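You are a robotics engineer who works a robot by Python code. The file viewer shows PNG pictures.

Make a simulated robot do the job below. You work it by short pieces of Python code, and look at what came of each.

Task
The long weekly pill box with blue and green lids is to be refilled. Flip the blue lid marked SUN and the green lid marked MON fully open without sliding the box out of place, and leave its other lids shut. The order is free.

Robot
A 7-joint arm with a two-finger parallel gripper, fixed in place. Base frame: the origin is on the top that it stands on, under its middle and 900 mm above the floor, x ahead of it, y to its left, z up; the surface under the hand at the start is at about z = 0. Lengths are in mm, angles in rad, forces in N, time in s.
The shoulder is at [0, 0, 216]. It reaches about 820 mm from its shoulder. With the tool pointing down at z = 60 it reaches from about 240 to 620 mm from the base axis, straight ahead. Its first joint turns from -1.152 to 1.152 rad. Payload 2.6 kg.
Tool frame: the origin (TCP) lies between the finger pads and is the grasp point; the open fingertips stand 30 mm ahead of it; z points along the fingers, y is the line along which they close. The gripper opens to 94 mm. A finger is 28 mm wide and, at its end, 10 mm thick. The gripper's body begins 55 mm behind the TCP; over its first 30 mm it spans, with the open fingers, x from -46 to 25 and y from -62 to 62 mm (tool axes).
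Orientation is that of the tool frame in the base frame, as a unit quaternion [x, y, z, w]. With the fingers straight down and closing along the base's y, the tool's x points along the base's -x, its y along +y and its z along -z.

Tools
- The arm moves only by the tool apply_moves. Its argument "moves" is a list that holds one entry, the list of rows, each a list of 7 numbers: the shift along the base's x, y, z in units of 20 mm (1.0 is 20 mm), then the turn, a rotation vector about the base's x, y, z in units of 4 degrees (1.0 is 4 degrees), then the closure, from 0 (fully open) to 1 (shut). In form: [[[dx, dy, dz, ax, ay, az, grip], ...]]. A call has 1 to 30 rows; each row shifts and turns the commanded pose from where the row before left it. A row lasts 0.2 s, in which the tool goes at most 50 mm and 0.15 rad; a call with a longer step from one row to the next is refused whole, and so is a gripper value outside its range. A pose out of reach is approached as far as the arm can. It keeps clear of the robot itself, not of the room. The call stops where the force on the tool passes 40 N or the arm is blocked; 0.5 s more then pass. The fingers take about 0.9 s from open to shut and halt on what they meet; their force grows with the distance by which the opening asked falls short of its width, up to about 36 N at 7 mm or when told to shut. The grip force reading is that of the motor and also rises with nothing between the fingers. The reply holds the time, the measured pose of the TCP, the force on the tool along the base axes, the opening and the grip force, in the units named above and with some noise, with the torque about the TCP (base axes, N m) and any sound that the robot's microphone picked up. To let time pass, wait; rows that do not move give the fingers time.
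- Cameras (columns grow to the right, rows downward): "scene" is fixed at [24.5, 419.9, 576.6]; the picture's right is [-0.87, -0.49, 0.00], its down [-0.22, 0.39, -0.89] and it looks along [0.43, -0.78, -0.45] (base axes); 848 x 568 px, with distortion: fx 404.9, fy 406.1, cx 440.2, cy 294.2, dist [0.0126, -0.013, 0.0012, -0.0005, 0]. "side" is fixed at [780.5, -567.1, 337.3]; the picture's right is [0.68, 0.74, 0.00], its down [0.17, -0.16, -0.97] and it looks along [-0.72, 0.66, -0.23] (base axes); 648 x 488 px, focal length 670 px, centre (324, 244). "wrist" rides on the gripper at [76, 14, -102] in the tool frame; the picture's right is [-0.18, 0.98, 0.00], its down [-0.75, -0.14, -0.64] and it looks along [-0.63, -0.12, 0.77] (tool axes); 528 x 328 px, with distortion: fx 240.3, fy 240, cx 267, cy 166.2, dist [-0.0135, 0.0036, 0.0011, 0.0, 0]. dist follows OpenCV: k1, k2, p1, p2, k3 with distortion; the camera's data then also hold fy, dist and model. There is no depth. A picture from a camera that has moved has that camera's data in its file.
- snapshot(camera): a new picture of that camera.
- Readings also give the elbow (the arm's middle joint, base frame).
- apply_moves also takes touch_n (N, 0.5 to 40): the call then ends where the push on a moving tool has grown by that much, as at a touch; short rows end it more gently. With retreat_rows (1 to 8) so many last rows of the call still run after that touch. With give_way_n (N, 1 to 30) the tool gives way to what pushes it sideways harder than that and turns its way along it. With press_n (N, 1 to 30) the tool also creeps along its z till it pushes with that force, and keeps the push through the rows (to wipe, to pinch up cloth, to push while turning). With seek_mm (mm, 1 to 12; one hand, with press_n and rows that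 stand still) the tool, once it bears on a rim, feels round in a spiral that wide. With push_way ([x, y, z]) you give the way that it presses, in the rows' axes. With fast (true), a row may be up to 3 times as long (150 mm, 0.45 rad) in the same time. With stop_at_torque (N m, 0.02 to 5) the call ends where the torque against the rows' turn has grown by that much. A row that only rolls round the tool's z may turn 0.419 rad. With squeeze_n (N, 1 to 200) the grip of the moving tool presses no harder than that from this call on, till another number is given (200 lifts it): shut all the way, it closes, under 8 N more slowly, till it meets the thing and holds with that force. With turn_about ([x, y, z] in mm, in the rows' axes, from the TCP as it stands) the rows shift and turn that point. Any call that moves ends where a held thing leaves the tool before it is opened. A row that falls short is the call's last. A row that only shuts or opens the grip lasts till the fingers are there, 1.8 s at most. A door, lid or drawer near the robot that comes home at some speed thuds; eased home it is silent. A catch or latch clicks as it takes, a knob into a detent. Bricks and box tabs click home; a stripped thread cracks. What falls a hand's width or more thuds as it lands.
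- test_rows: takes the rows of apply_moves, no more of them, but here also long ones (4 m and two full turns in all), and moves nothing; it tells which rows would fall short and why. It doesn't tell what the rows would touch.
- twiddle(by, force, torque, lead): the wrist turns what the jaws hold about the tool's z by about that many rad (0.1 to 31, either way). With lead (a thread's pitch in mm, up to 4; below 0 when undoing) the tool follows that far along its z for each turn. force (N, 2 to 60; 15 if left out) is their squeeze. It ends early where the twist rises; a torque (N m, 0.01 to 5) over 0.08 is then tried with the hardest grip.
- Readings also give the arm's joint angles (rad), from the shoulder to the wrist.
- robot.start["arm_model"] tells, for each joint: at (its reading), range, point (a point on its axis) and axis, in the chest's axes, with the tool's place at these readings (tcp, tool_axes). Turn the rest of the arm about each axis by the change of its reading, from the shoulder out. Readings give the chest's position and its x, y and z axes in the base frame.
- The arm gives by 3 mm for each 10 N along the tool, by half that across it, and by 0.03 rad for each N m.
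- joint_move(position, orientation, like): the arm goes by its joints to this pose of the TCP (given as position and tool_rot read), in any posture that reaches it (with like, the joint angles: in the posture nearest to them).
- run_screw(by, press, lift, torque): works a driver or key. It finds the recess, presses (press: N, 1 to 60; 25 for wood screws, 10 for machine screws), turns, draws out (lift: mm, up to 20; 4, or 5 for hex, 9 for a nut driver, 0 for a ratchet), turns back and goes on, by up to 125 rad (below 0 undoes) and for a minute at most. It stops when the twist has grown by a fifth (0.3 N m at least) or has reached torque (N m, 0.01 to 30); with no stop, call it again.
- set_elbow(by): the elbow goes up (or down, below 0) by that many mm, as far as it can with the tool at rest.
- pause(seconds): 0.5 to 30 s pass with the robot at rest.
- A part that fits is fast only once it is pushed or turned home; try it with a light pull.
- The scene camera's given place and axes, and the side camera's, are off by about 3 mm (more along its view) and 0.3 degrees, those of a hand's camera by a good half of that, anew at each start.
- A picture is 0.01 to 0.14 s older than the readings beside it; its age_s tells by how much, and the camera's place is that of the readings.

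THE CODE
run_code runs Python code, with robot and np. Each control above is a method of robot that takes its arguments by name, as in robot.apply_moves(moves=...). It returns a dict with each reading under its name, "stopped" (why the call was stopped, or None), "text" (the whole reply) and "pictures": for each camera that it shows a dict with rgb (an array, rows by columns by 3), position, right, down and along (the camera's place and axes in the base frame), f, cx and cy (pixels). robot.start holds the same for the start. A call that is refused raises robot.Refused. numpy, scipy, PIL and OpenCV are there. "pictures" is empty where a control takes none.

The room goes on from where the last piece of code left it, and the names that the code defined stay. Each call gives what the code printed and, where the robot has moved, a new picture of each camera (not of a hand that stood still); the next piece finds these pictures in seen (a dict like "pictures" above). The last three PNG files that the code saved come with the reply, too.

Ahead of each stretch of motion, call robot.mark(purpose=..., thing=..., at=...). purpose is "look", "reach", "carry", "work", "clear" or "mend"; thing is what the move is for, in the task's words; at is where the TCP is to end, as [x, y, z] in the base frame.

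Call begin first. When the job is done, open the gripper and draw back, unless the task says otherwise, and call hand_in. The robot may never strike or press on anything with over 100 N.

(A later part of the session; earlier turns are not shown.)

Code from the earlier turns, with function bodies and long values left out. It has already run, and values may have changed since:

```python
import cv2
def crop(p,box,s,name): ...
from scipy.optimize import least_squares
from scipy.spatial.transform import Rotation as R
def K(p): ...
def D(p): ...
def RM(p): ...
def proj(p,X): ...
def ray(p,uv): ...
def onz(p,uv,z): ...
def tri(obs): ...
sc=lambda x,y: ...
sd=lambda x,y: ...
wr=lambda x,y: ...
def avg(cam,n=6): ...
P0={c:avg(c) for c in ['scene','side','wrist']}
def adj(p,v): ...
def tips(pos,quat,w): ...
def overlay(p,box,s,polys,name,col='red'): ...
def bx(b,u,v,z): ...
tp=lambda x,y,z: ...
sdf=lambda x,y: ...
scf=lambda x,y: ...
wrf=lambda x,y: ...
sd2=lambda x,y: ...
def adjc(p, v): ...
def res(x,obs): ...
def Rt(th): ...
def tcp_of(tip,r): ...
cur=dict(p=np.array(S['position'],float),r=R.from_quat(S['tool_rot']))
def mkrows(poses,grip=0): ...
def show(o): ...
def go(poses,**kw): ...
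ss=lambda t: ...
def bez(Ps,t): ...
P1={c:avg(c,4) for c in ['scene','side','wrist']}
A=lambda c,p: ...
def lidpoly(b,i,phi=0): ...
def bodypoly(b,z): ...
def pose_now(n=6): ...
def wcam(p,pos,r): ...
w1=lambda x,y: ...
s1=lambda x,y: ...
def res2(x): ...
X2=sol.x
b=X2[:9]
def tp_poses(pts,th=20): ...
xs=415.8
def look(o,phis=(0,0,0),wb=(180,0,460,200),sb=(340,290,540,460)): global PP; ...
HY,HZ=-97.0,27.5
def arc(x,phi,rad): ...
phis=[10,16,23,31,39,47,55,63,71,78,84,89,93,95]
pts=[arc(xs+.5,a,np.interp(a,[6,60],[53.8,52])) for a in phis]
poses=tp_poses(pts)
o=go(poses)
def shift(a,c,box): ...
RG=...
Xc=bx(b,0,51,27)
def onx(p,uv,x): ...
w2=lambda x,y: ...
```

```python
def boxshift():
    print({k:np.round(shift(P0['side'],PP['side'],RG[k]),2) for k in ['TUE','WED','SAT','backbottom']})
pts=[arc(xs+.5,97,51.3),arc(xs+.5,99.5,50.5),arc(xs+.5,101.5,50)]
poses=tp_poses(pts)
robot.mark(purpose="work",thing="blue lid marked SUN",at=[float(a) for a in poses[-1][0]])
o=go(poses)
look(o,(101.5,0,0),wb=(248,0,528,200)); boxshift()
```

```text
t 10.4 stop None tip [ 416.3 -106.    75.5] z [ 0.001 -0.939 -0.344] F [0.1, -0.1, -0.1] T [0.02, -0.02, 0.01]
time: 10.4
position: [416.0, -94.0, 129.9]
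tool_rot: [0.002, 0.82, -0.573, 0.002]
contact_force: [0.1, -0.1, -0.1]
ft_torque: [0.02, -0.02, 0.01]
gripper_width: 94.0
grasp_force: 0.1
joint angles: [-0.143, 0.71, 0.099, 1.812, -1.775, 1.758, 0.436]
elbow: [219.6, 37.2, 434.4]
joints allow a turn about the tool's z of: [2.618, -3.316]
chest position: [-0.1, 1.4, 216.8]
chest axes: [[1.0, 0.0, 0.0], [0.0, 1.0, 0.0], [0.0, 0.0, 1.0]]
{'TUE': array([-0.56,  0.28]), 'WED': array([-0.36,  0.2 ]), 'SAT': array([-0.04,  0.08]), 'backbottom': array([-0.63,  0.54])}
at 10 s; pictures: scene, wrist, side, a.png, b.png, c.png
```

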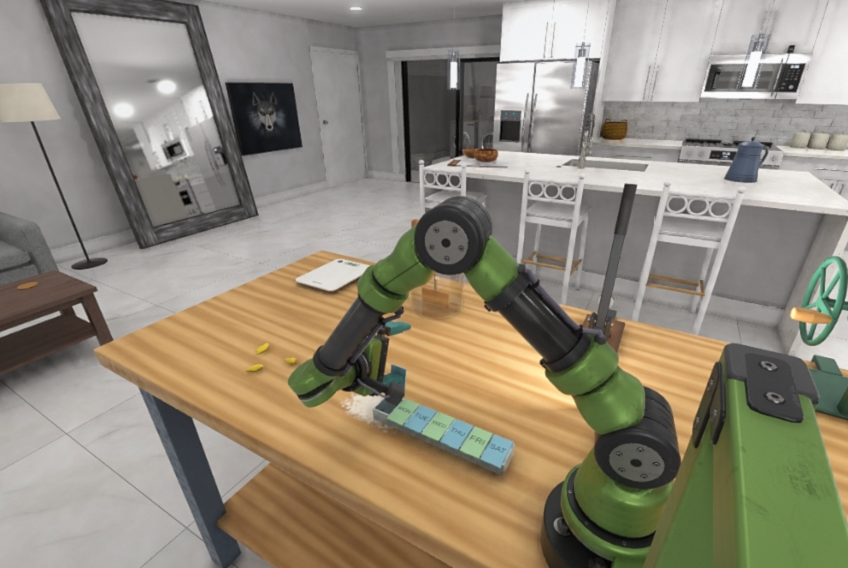

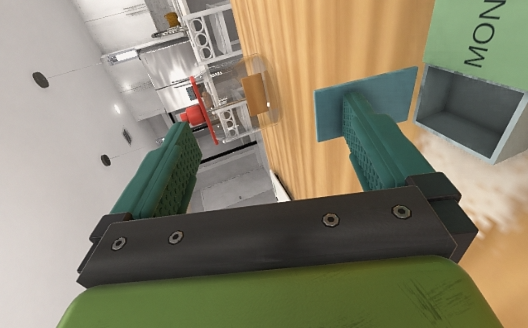

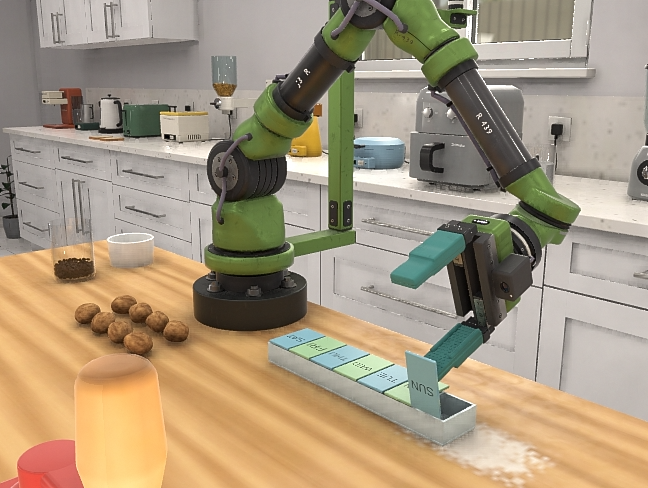

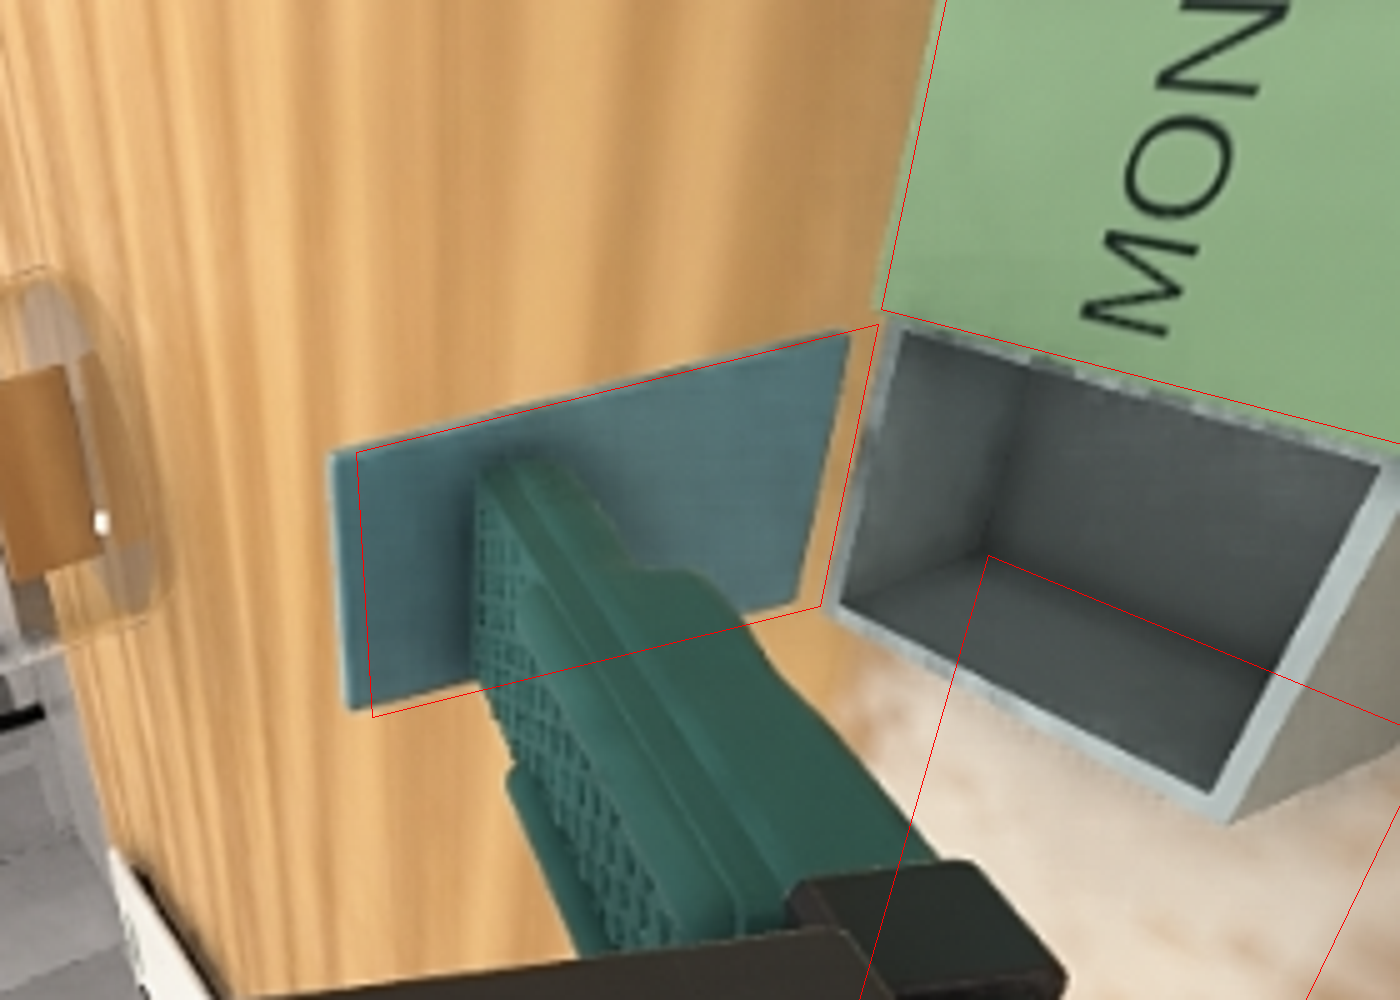

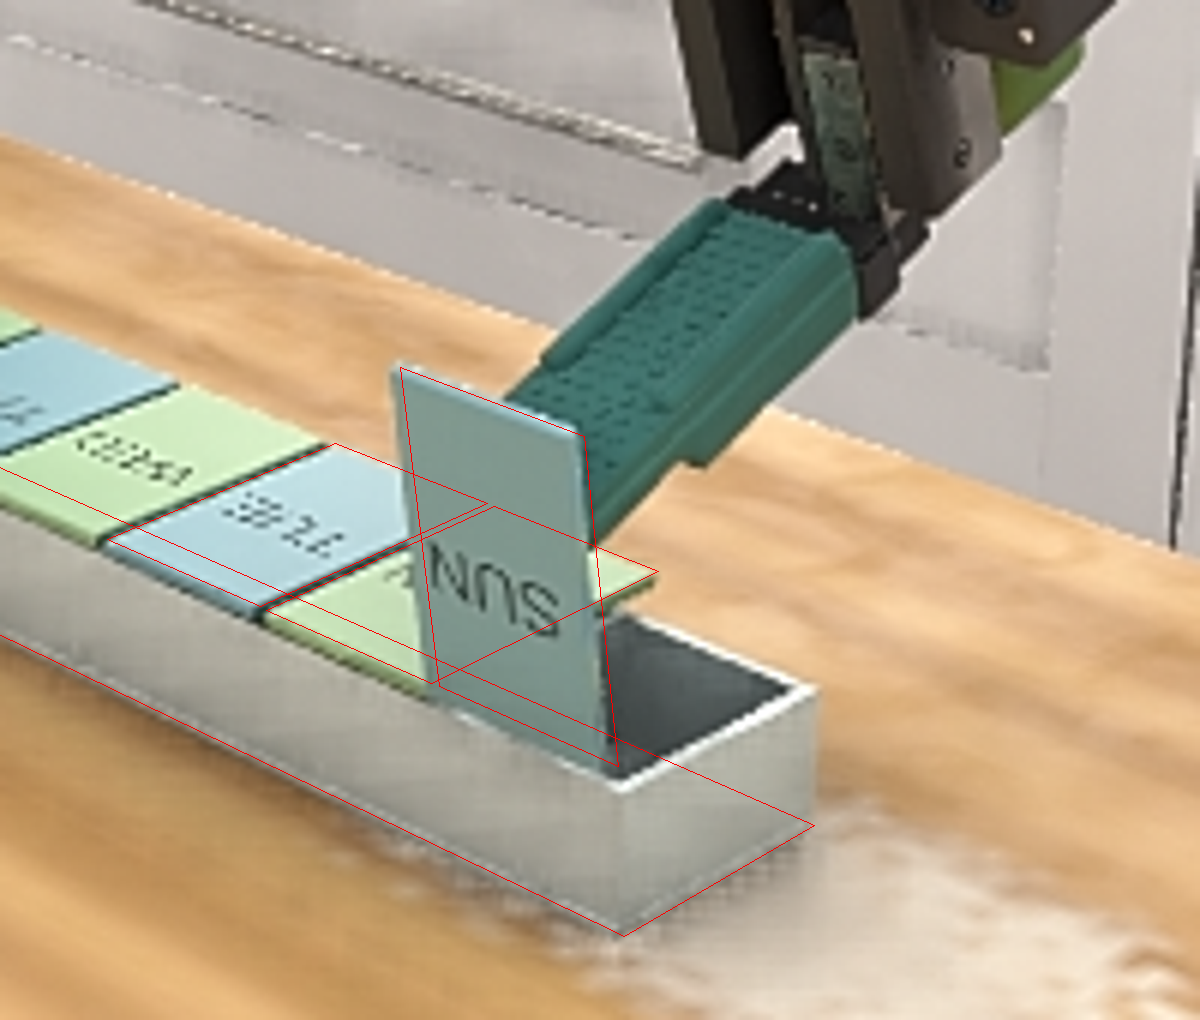

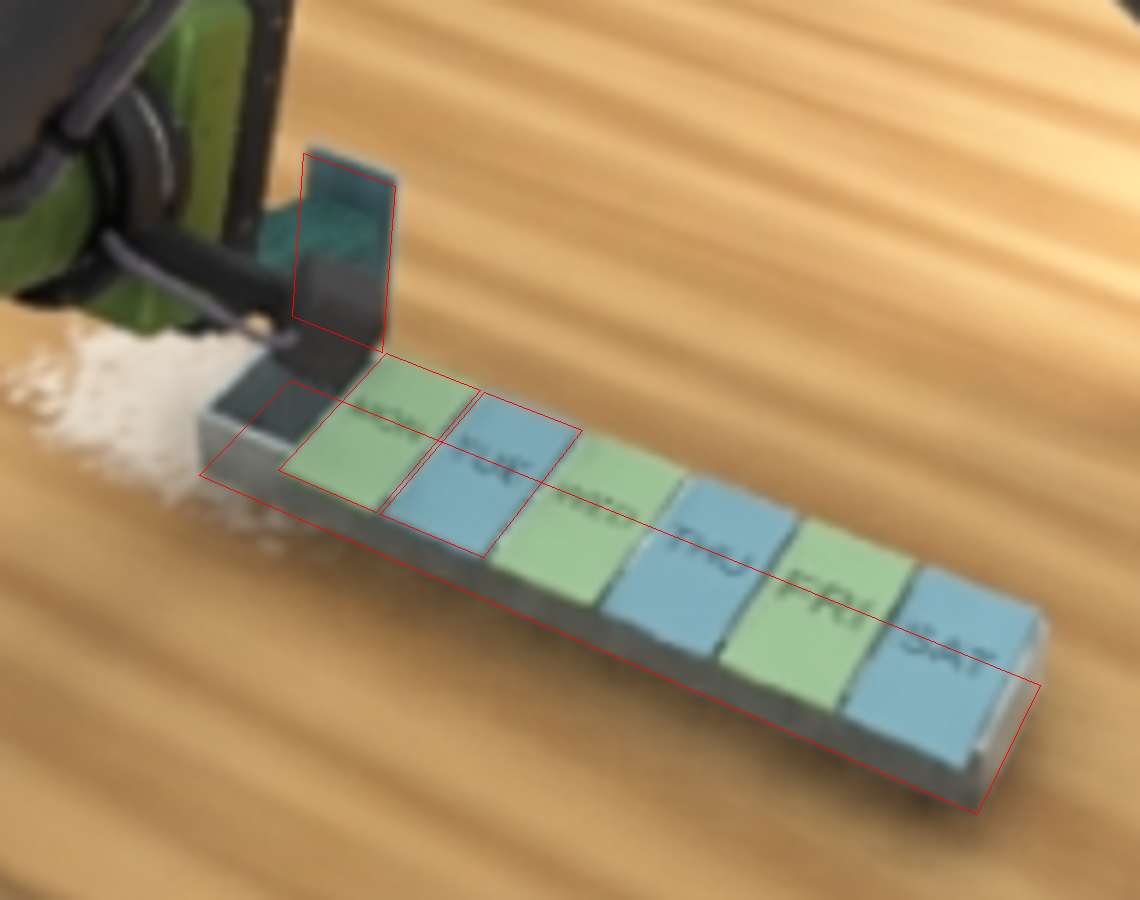

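```python
RG2={'rim':(456,394,482,432),'backbottom':(432,428,456,449),'WED':(335,355,375,382)}
ref=PP['side']
a=101.5
robot.mark(purpose="work",thing="blue lid marked SUN",at=[float(v) for v in tcp_of(arc(xs+.5,120,49),Rt(20))])
while a<130:
    pts=[arc(xs+.5,a+d,np.interp(a+d,[101.5,131],[50,48])) for d in (3,6)]
    a+=6
    o=robot.apply_moves(moves=[mkrows(tp_poses(pts))]); cur['p'],cur['r']=tp_poses(pts)[-1]
    sn=avg('side',2)
    d={k:np.round(shift(ref,sn,bb),2) for k,bb in RG2.items()}
    print(a,o['time'],o['stopped'],o['contact_force'],d)
    if o['stopped'] or max(np.abs(v).max() for v in d.values())>0.25 or np.linalg.norm(o['contact_force'])>2.2: break
show(o)
look(o,(a,0,0),wb=(248,0,528,200)); boxshift()
```

```text
107.5 11.1 None [0.3, 0.5, 0.2] {'rim': array([ 0.02, -0.01]), 'backbottom': array([0.09, 0.07]), 'WED': array([-0.01,  0.01])}
113.5 12.0 None [0.2, 1.2, 0.7] {'rim': array([-0.29, -1.03]), 'backbottom': array([-0.29,  0.39]), 'WED': array([-1.76,  0.05])}
t 12.0 stop None tip [ 415.8 -117.    71.2] z [ 0.001 -0.939 -0.344] F [0.2, 1.2, 0.7] T [0.01, 0.02, -0.01]
time: 12.0
position: [415.5, -105.0, 125.6]
tool_rot: [0.002, 0.82, -0.573, 0.002]
contact_force: [0.2, 1.2, 0.7]
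ft_torque: [0.01, 0.02, -0.01]
gripper_width: 93.9
grasp_force: 0.1
joint angles: [-0.122, 0.714, 0.094, 1.822, -1.782, 1.73, 0.454]
elbow: [225.1, 31.3, 435.4]
joints allow a turn about the tool's z of: [2.618, -3.316]
chest position: [-0.1, 1.4, 216.8]
chest axes: [[1.0, 0.0, 0.0], [0.0, 1.0, 0.0], [0.0, 0.0, 1.0]]
{'TUE': array([-3.21,  0.6 ]), 'WED': array([-2.18,  0.06]), 'SAT': array([-1.31, -0.13]), 'backbottom': array([-1.05,  0.92])}
at 12 s; pictures: scene, wrist, side, a.png, b.png, c.png
```

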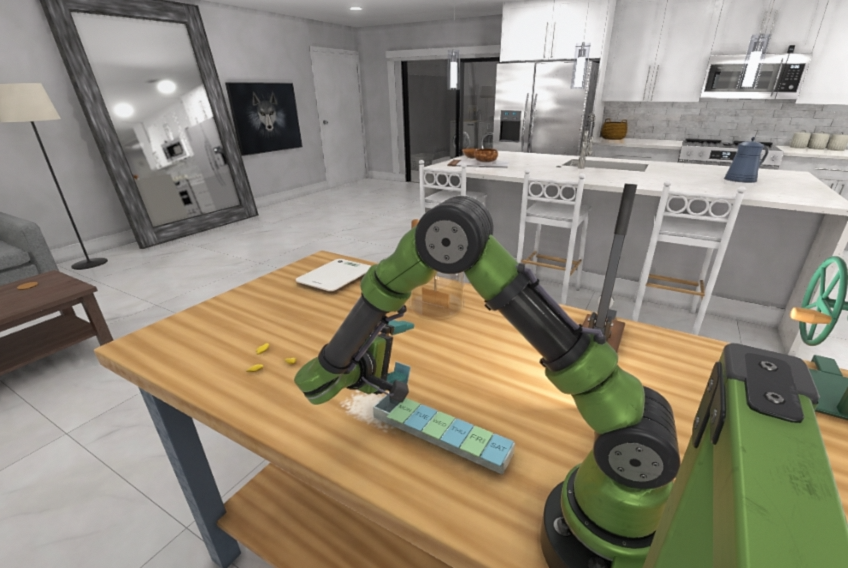

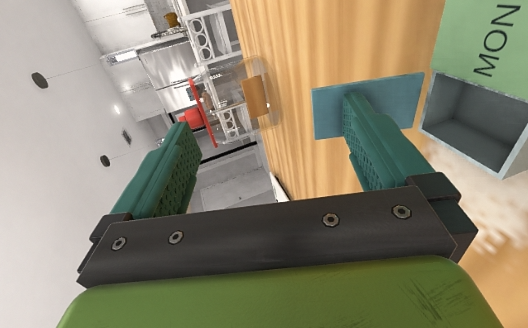

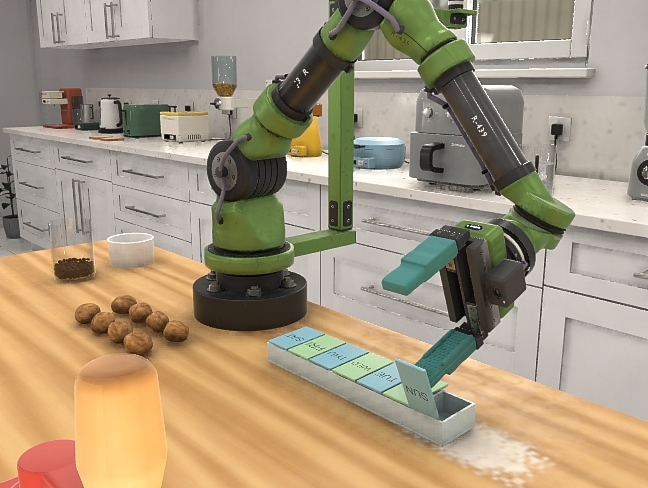

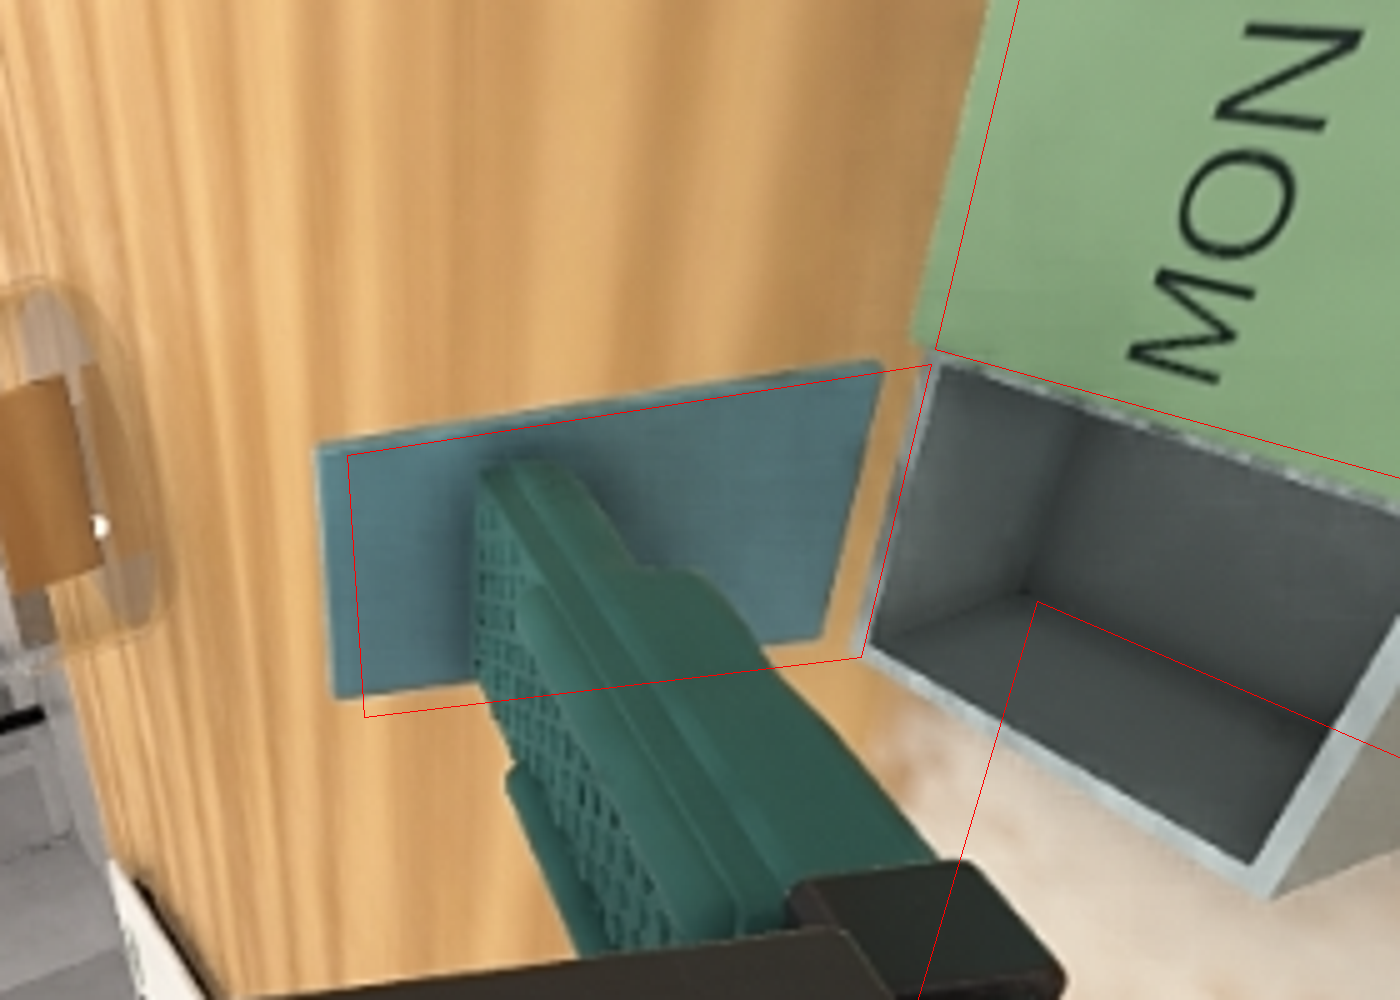

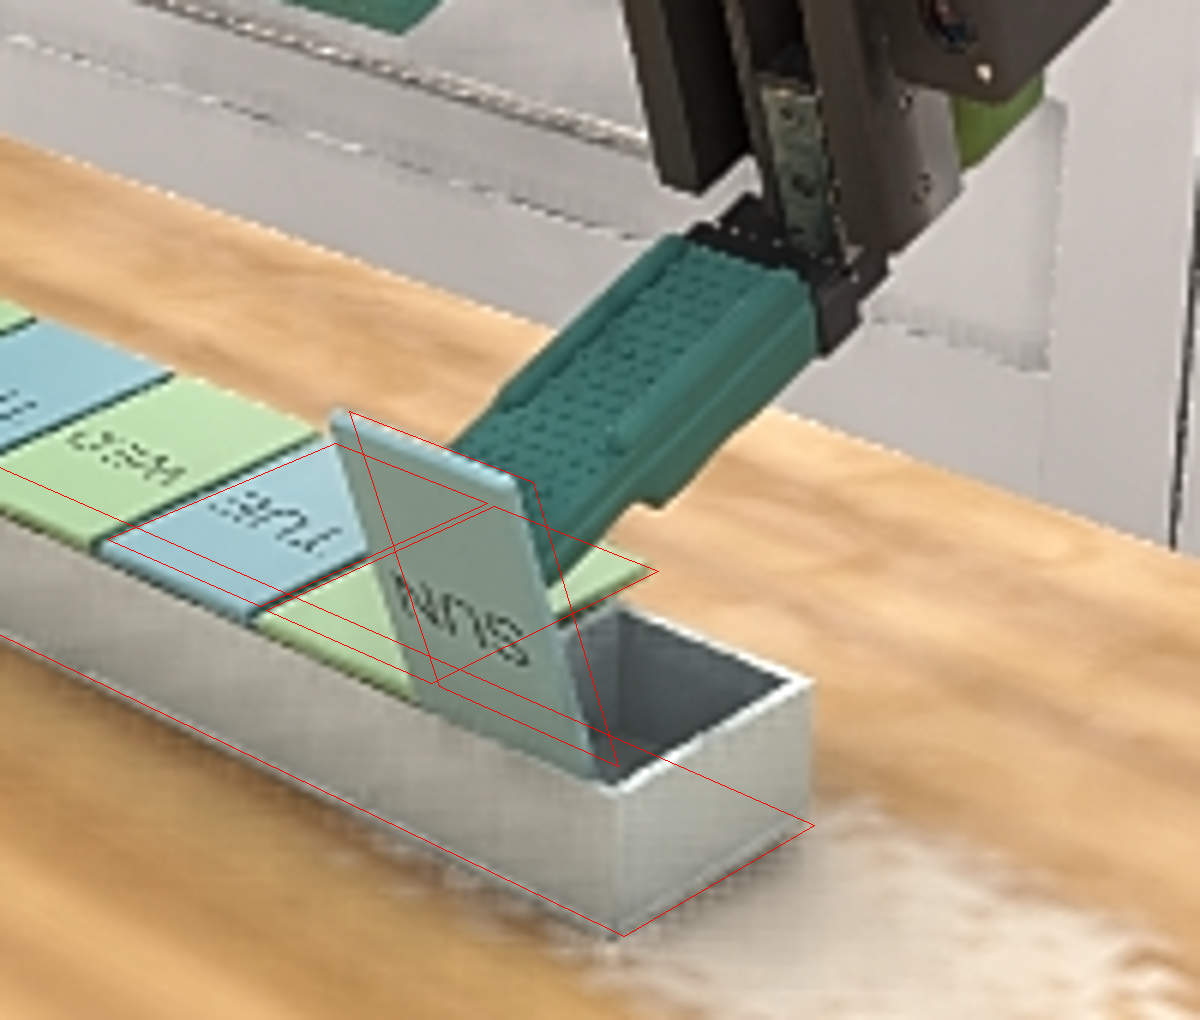

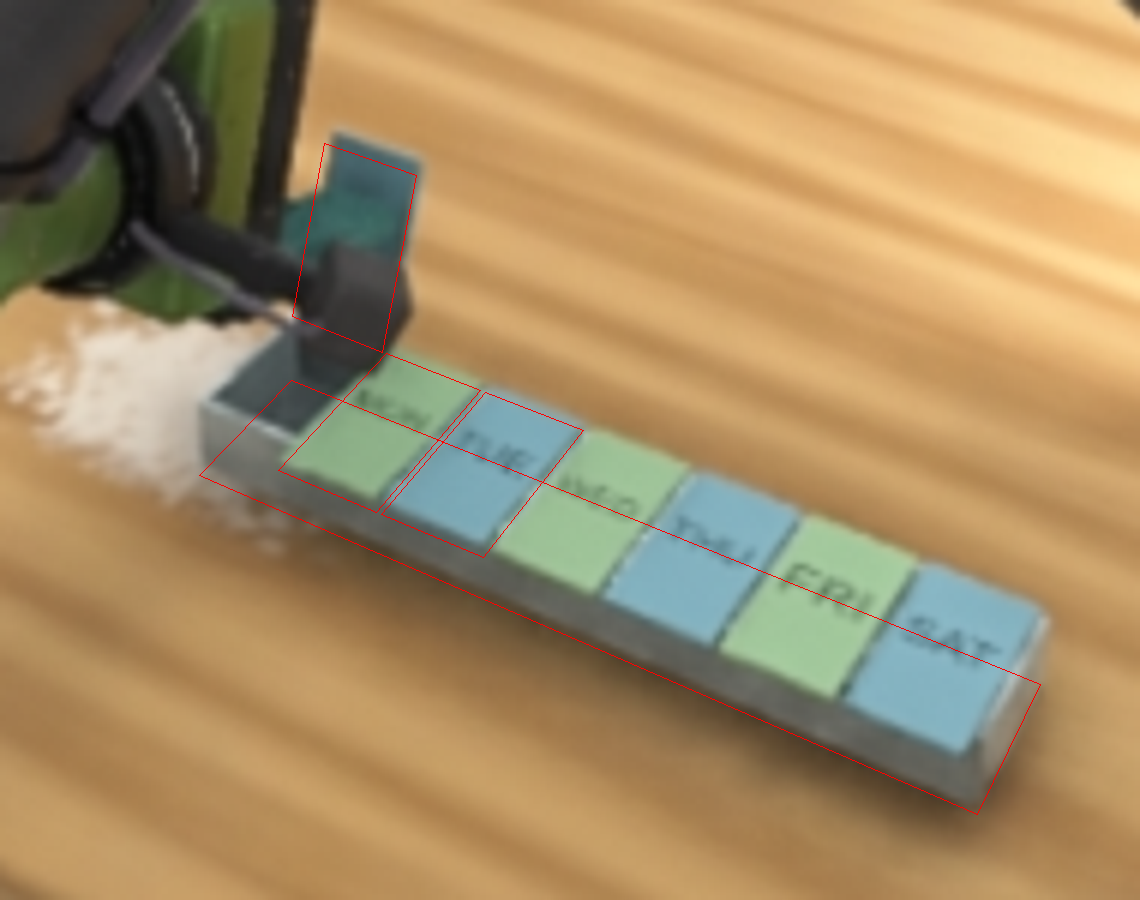

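```python
Ptilt=PP
xm=378.3
e0=np.array(arc(xs+.5,113.5,49.2))
pts=[e0+[0,1.5,.3],e0+[0,3.5,.8],e0+[0,6,1.3],e0+[0,12,1.8]]
q0=pts[-1]; q3=np.array([xm,-27,19])
for t in [.1,.22,.36,.5,.63,.75,.85,.93,.98,1]:
    pts.append(bez([q0,q0+[0,40,2],[xm,-12,62],q3+[0,12,2],q3],t))
print(np.round(pts,1))
poses=tp_poses(pts)
robot.mark(purpose="reach",thing="green lid marked MON",at=[float(v) for v in poses[-1][0]])
o=go(poses)
look(o,(110,0,0)); boxshift()
print({k:np.round(shift(ref,PP['side'],bb),2) for k,bb in RG2.items()})
```

```text
[[ 416.3 -115.1   72.9]
 [ 416.3 -113.1   73.4]
 [ 416.3 -110.6   73.9]
 [ 416.3 -104.6   74.4]
 [ 414.3  -88.1   74.2]
 [ 408.2  -68.4   71.2]
 [ 399.   -48.    63.9]
 [ 390.2  -32.6   53.4]
 [ 383.9  -23.9   42.1]
 [ 380.2  -20.8   31.8]
 [ 378.8  -21.6   24.6]
 [ 378.3  -24.    20.6]
 [ 378.3  -26.1   19.3]
 [ 378.3  -27.    19. ]]
t 14.9 stop None tip [378.8 -26.7  17.6] z [ 0.001 -0.939 -0.344] F [0.1, 0.4, 1.0] T [0.0, 0.01, 0.0]
time: 14.9
position: [378.5, -14.7, 72.0]
tool_rot: [0.002, 0.82, -0.573, 0.002]
contact_force: [0.1, 0.4, 1.0]
ft_torque: [0.0, 0.01, 0.0]
gripper_width: 94.0
grasp_force: 0.1
joint angles: [-0.281, 0.845, 0.185, 1.831, -1.723, 1.874, 0.595]
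elbow: [238.0, 75.6, 402.4]
joints allow a turn about the tool's z of: [2.443, -3.491]
chest position: [-0.1, 1.4, 216.8]
chest axes: [[1.0, 0.0, 0.0], [0.0, 1.0, 0.0], [0.0, 0.0, 1.0]]
{'TUE': array([-1.96,  0.99]), 'WED': array([-0.91,  0.67]), 'SAT': array([-0.22,  0.29]), 'backbottom': array([-1.01,  1.15])}
{'rim': array([-1.75,  1.37]), 'backbottom': array([-0.35,  0.68]), 'WED': array([-0.56,  0.47])}
at 15 s; pictures: scene, wrist, side, a.png, b.png, c.png
```

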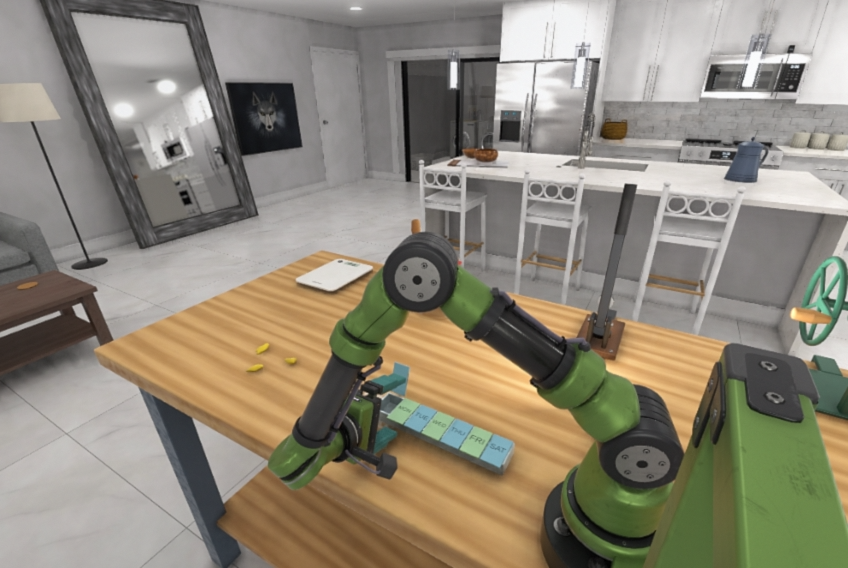

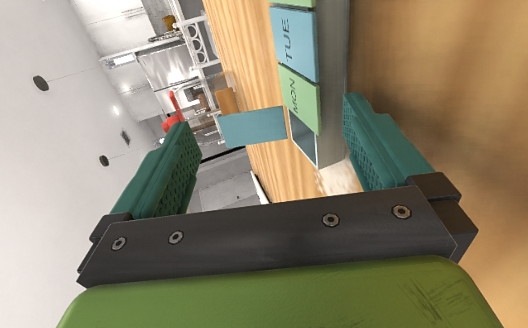

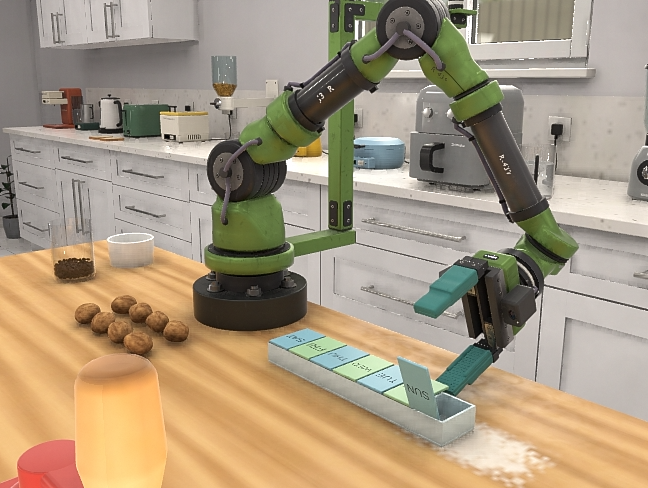

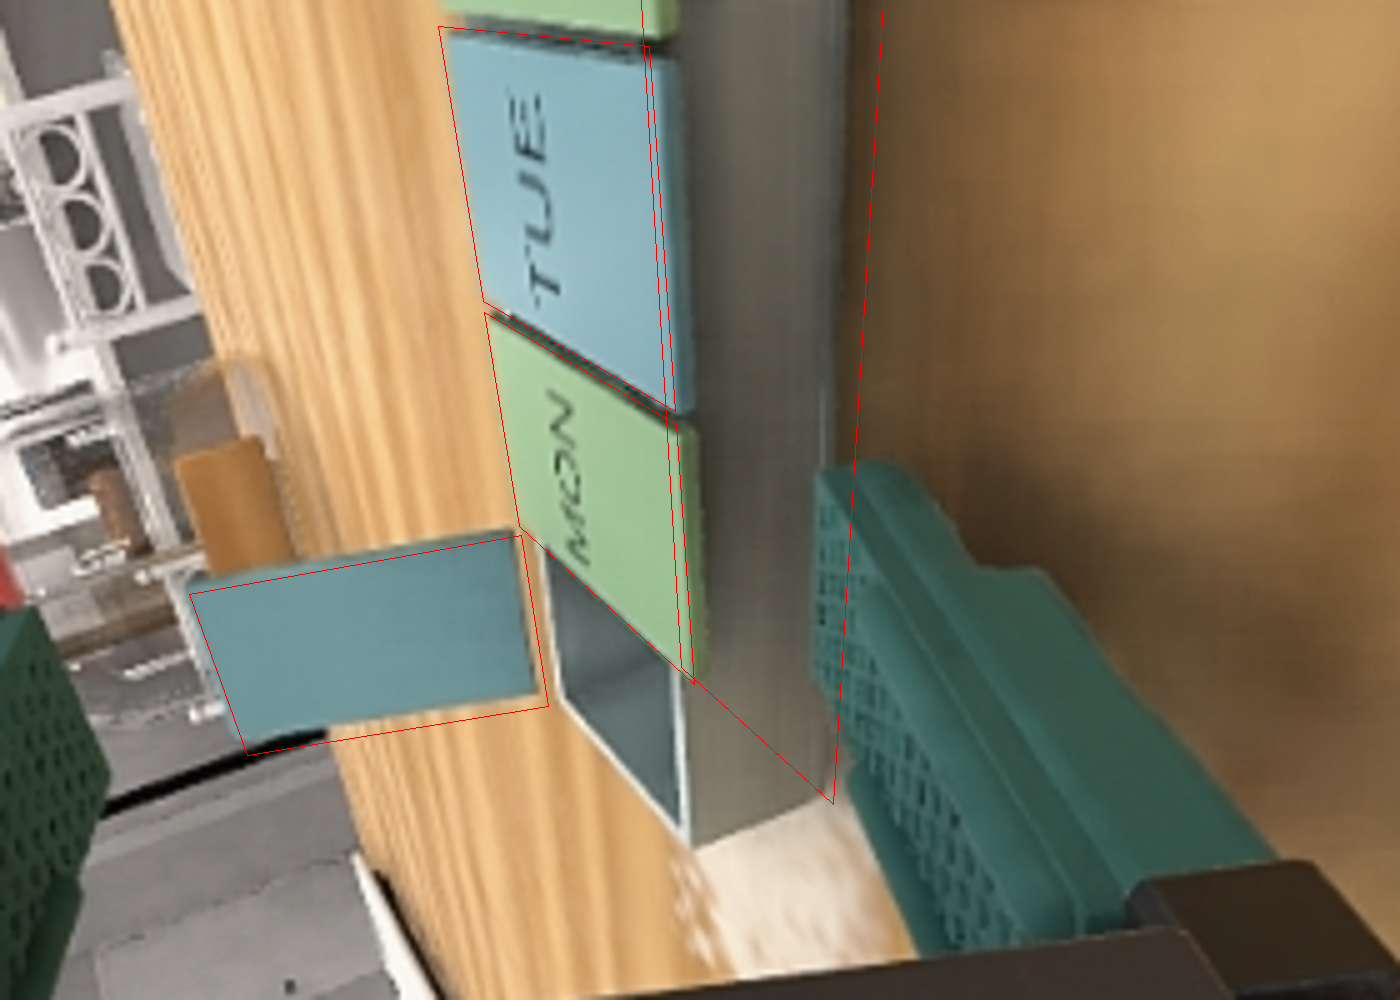

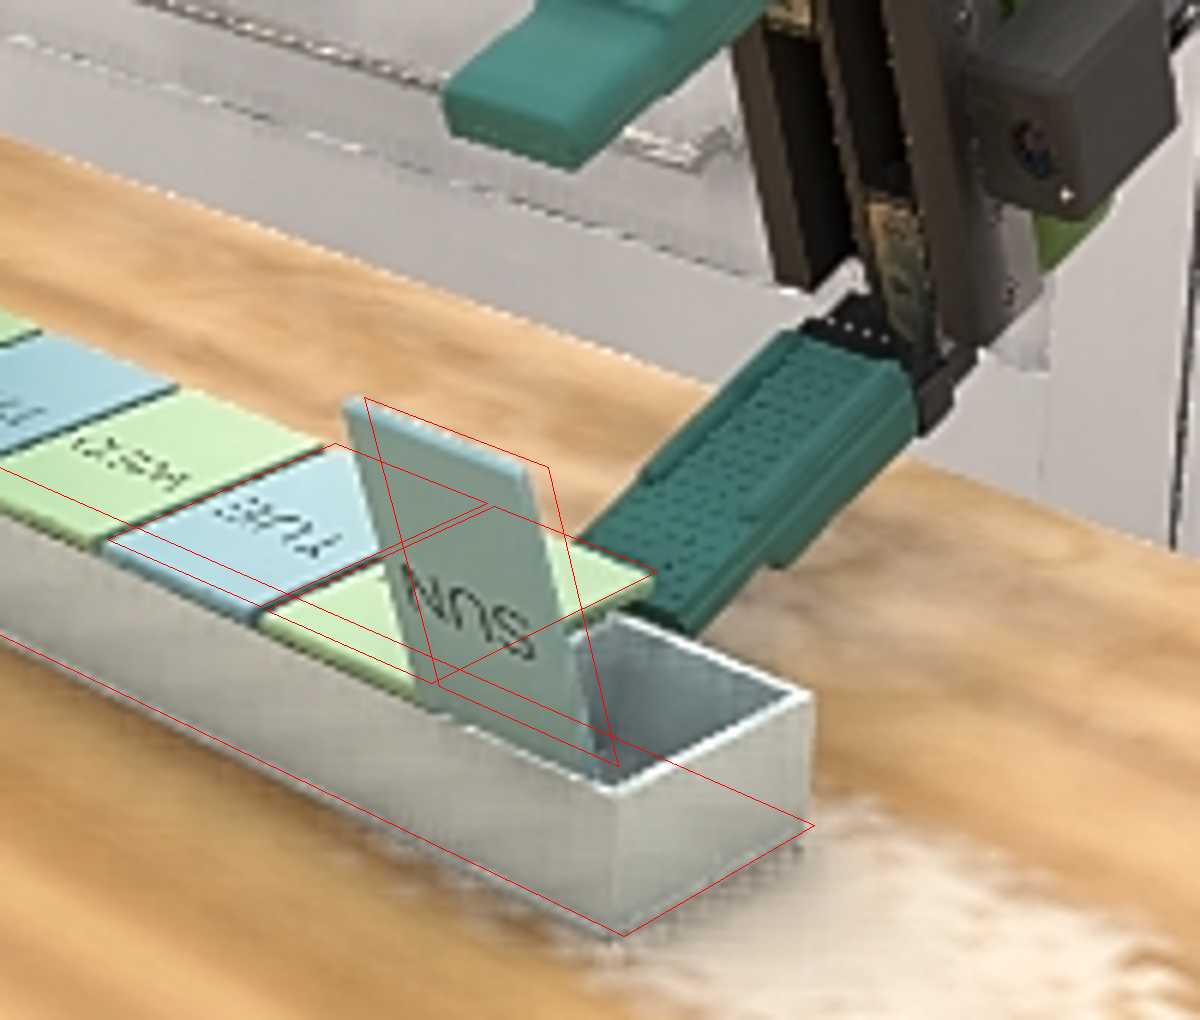

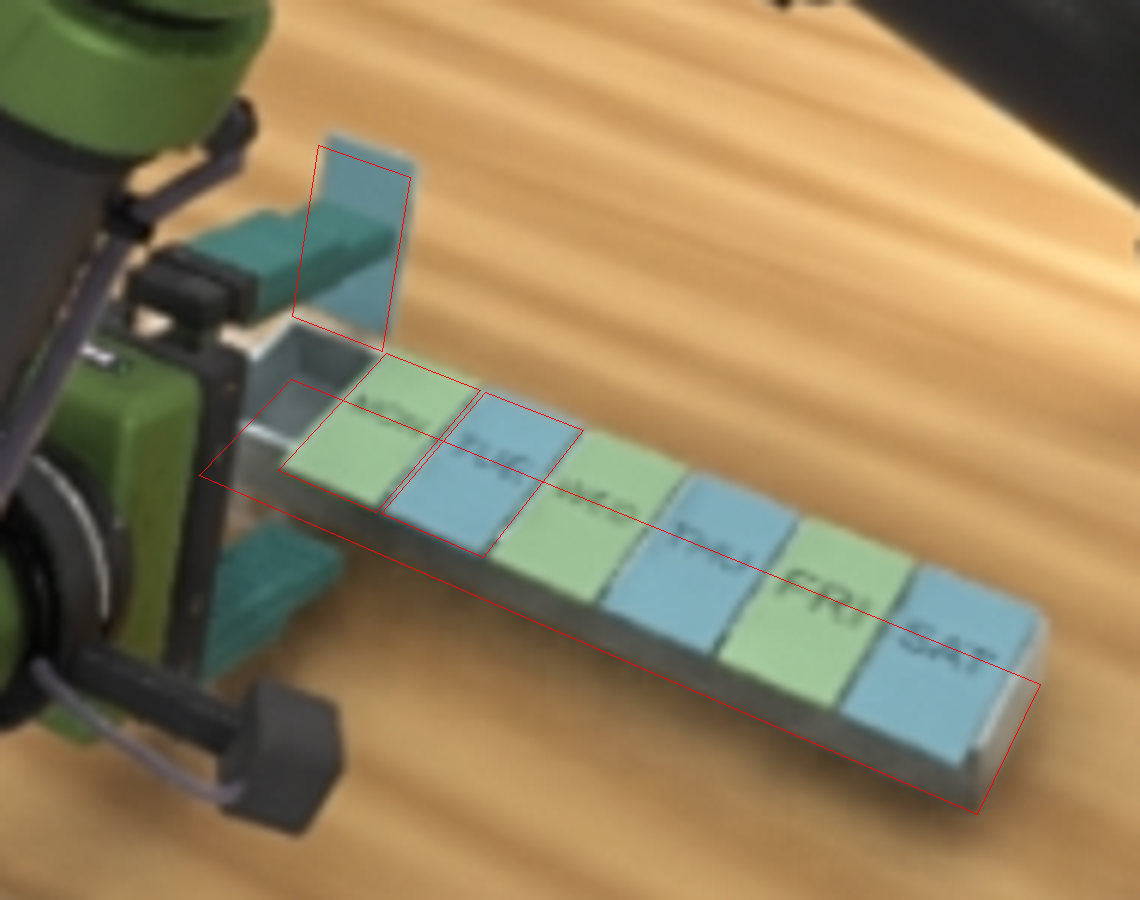

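```python
s2=lambda x,y:np.array([340+x/6-.5,290+y/6-.5]); c2=lambda x,y:np.array([340+x/6-.5,340+y/6-.5])
gg=1.2
def rs(x):
    bb=b.copy(); bb[:3]+=x[:3]*[1,1,.001]; r=[]
    W=adj(PP['wrist'],x[3:9])
    for Xp,uv in [(bx(bb,b[3]+gg,b[4],b[5]),w1(691,676)),(bx(bb,b[3]+gg,0,b[5]),w1(523,523)),(bx(bb,2*b[3]-gg,b[4],b[5]),w1(679,428)),(bx(bb,2*b[3]+gg,b[4],b[5]),w1(676,409)),(bx(bb,3*b[3]-gg,b[4],b[5]),w1(657,59)),(bx(bb,3*b[3]-gg,0,b[5]),w1(450,37))]:
        r+=list((proj(W,Xp)[0]-uv)/.5)
    e=proj(W,[bx(bb,0,b[6],b[8]),bx(bb,85,b[6],b[8])]); n=np.array([e[1,1]-e[0,1],e[0,0]-e[1,0]]); n/=np.linalg.norm(n)
    for uv in [w1(850,50),w1(837,440)]: r.append(n@(uv-e[0])/1)
    for Xp,uv in [(bx(bb,-b[7],0,b[8]),s2(620,944)),(bx(bb,2*b[3],0,b[5]),s2(253,611)),(bx(bb,3*b[3],0,b[5]),s2(98,541)),(bx(bb,3*b[3],b[4],b[5]),s2(326,445))]:
        r+=list((proj(PP['side'],Xp)[0]-uv)/.5)
    Xs=lambda q:bx(q,6.5*b[3],25,b[5])
    r+=list((proj(PP['side'],Xs(bb))[0]-proj(PP['side'],Xs(b))[0]-[-.22,.29])/.25)
    r+=list(x[3:9]/[.5,.5,.5,.2,.2,.2])
    return np.array(r)
s_=least_squares(rs,np.zeros(9)); print(s_.x,np.abs(s_.fun).max())
b0=b.copy(); bn=b.copy(); bn[:3]+=s_.x[:3]*[1,1,.001]
print('MON hinge',bx(bn,1.5*b[3],0,29),'tab',bx(bn,1.5*b[3],b[4],29),'wall',bx(bn,1.5*b[3],b[6],29),'centre shift',bx(bn,133,26,0)-bx(b0,133,26,0))
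for k,bb in {'TUE':(410,405,436,432),'THU':(442,420,472,450),'SAT':(482,436,518,474)}.items(): print(k,shift(P0['scene'],PP['scene'],bb))
Xc=bx(b,95,30,29); print(proj(PP['scene'],Xc+[0,-1,0])-proj(PP['scene'],Xc),proj(PP['scene'],Xc+[1,0,0])-proj(PP['scene'],Xc))
```

```text
[ 0.393 -2.599 -6.204 -0.062  0.286  0.74  -0.308  0.155 -0.06 ] 1.5411569823944415
MON hinge [377.766 -99.633  29.   ] tab [377.91  -39.127  29.   ] wall [377.888 -48.523  29.   ] centre shift [ 0.554 -1.774  0.   ]
TUE [ 0.597 -1.041]
THU [ 0.013 -0.908]
SAT [-0.182 -0.389]
[[ 0.282 -0.341]] [[-0.458 -0.189]]
at 15 s; pictures: none, as the robot has not moved
```

```python
b=bn
ref=PP['side']; refsc=PP['scene']
RG3={'rim':(456,396,480,432),'SUNlid':(420,365,440,415),'THU':(312,343,350,372),'SAT':(266,326,312,365)}
def chk():
    sn=avg('side',2); d={k:np.round(shift(ref,sn,bb),2) for k,bb in RG3.items()}; print(d); return d,sn
xm=378.7
HY,HZ=-101.5,28.3
pts=[[xm,-31,19.5],[xm,-37,20],[xm,-42.5,20.3],[xm,-44.9,21.3],[xm,-45.3,23.3],[xm,-45.3,25.5],[xm,-45.3,28],[xm,-45.3,30.5],[xm,-45.5,33.3]]
poses=tp_poses(pts)
phis=[9,15,22,30,38,46,54,62,70,78,85,91,96,99.5,101.5]
pts2=[arc(xm,a,np.interp(a,[65,102],[56.2,54.5]))+[20+10*ss((a-25)/70)] for a in phis]
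poses2=tp_poses(pts2)
robot.mark(purpose="work",thing="green lid marked MON",at=[float(v) for v in poses2[-1][0]])
o=go(poses)
d,sn=chk()
if o['stopped'] is None and max(np.abs(d[k]).max() for k in ['rim','THU','SAT'])<0.7:
    o=go(poses2); d,sn=chk()
look(o,(110,106,0),wb=(248,0,528,200))
```

```text
t 17.0 stop None tip [378.3 -45.1  33.6] z [ 0.001 -0.939 -0.344] F [-0.1, -0.2, 0.0] T [0.0, 0.01, 0.04]
time: 17.0
position: [378.0, -33.1, 88.0]
tool_rot: [0.002, 0.82, -0.573, 0.002]
contact_force: [-0.1, -0.2, 0.0]
ft_torque: [0.0, 0.01, 0.04]
gripper_width: 94.0
grasp_force: 0.0
joint angles: [-0.251, 0.789, 0.168, 1.871, -1.728, 1.841, 0.579]
elbow: [227.8, 60.7, 416.2]
joints allow a turn about the tool's z of: [2.443, -3.491]
chest position: [-0.1, 1.4, 216.8]
chest axes: [[1.0, 0.0, 0.0], [0.0, 1.0, 0.0], [0.0, 0.0, 1.0]]
{'rim': array([0.15, 0.01]), 'SUNlid': array([-10.96,  -3.99]), 'THU': array([-0.03, -0.01]), 'SAT': array([-0.08,  0.  ])}
t 20.4 stop None tip [ 378.2 -112.6   81. ] z [-0.004 -0.87  -0.494] F [0.1, 0.2, 0.4] T [0.01, -0.01, -0.04]
time: 20.4
position: [378.2, -109.7, 136.7]
tool_rot: [0.002, 0.864, -0.503, -0.001]
contact_force: [0.1, 0.2, 0.4]
ft_torque: [0.01, -0.01, -0.04]
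gripper_width: 94.0
grasp_force: 0.0
joint angles: [0.002, 0.531, 0.201, 1.99, -1.658, 1.583, 0.48]
elbow: [181.6, 6.4, 468.7]
joints allow a turn about the tool's z of: [2.443, -3.491]
chest position: [-0.1, 1.4, 216.8]
chest axes: [[1.0, 0.0, 0.0], [0.0, 1.0, 0.0], [0.0, 0.0, 1.0]]
{'rim': array([ 0.33, -0.04]), 'SUNlid': array([-0.44, -0.65]), 'THU': array([-0.08,  0.02]), 'SAT': array([-0.06, -0.  ])}
at 20 s; pictures: scene, wrist, side, a.png, b.png, c.png
```

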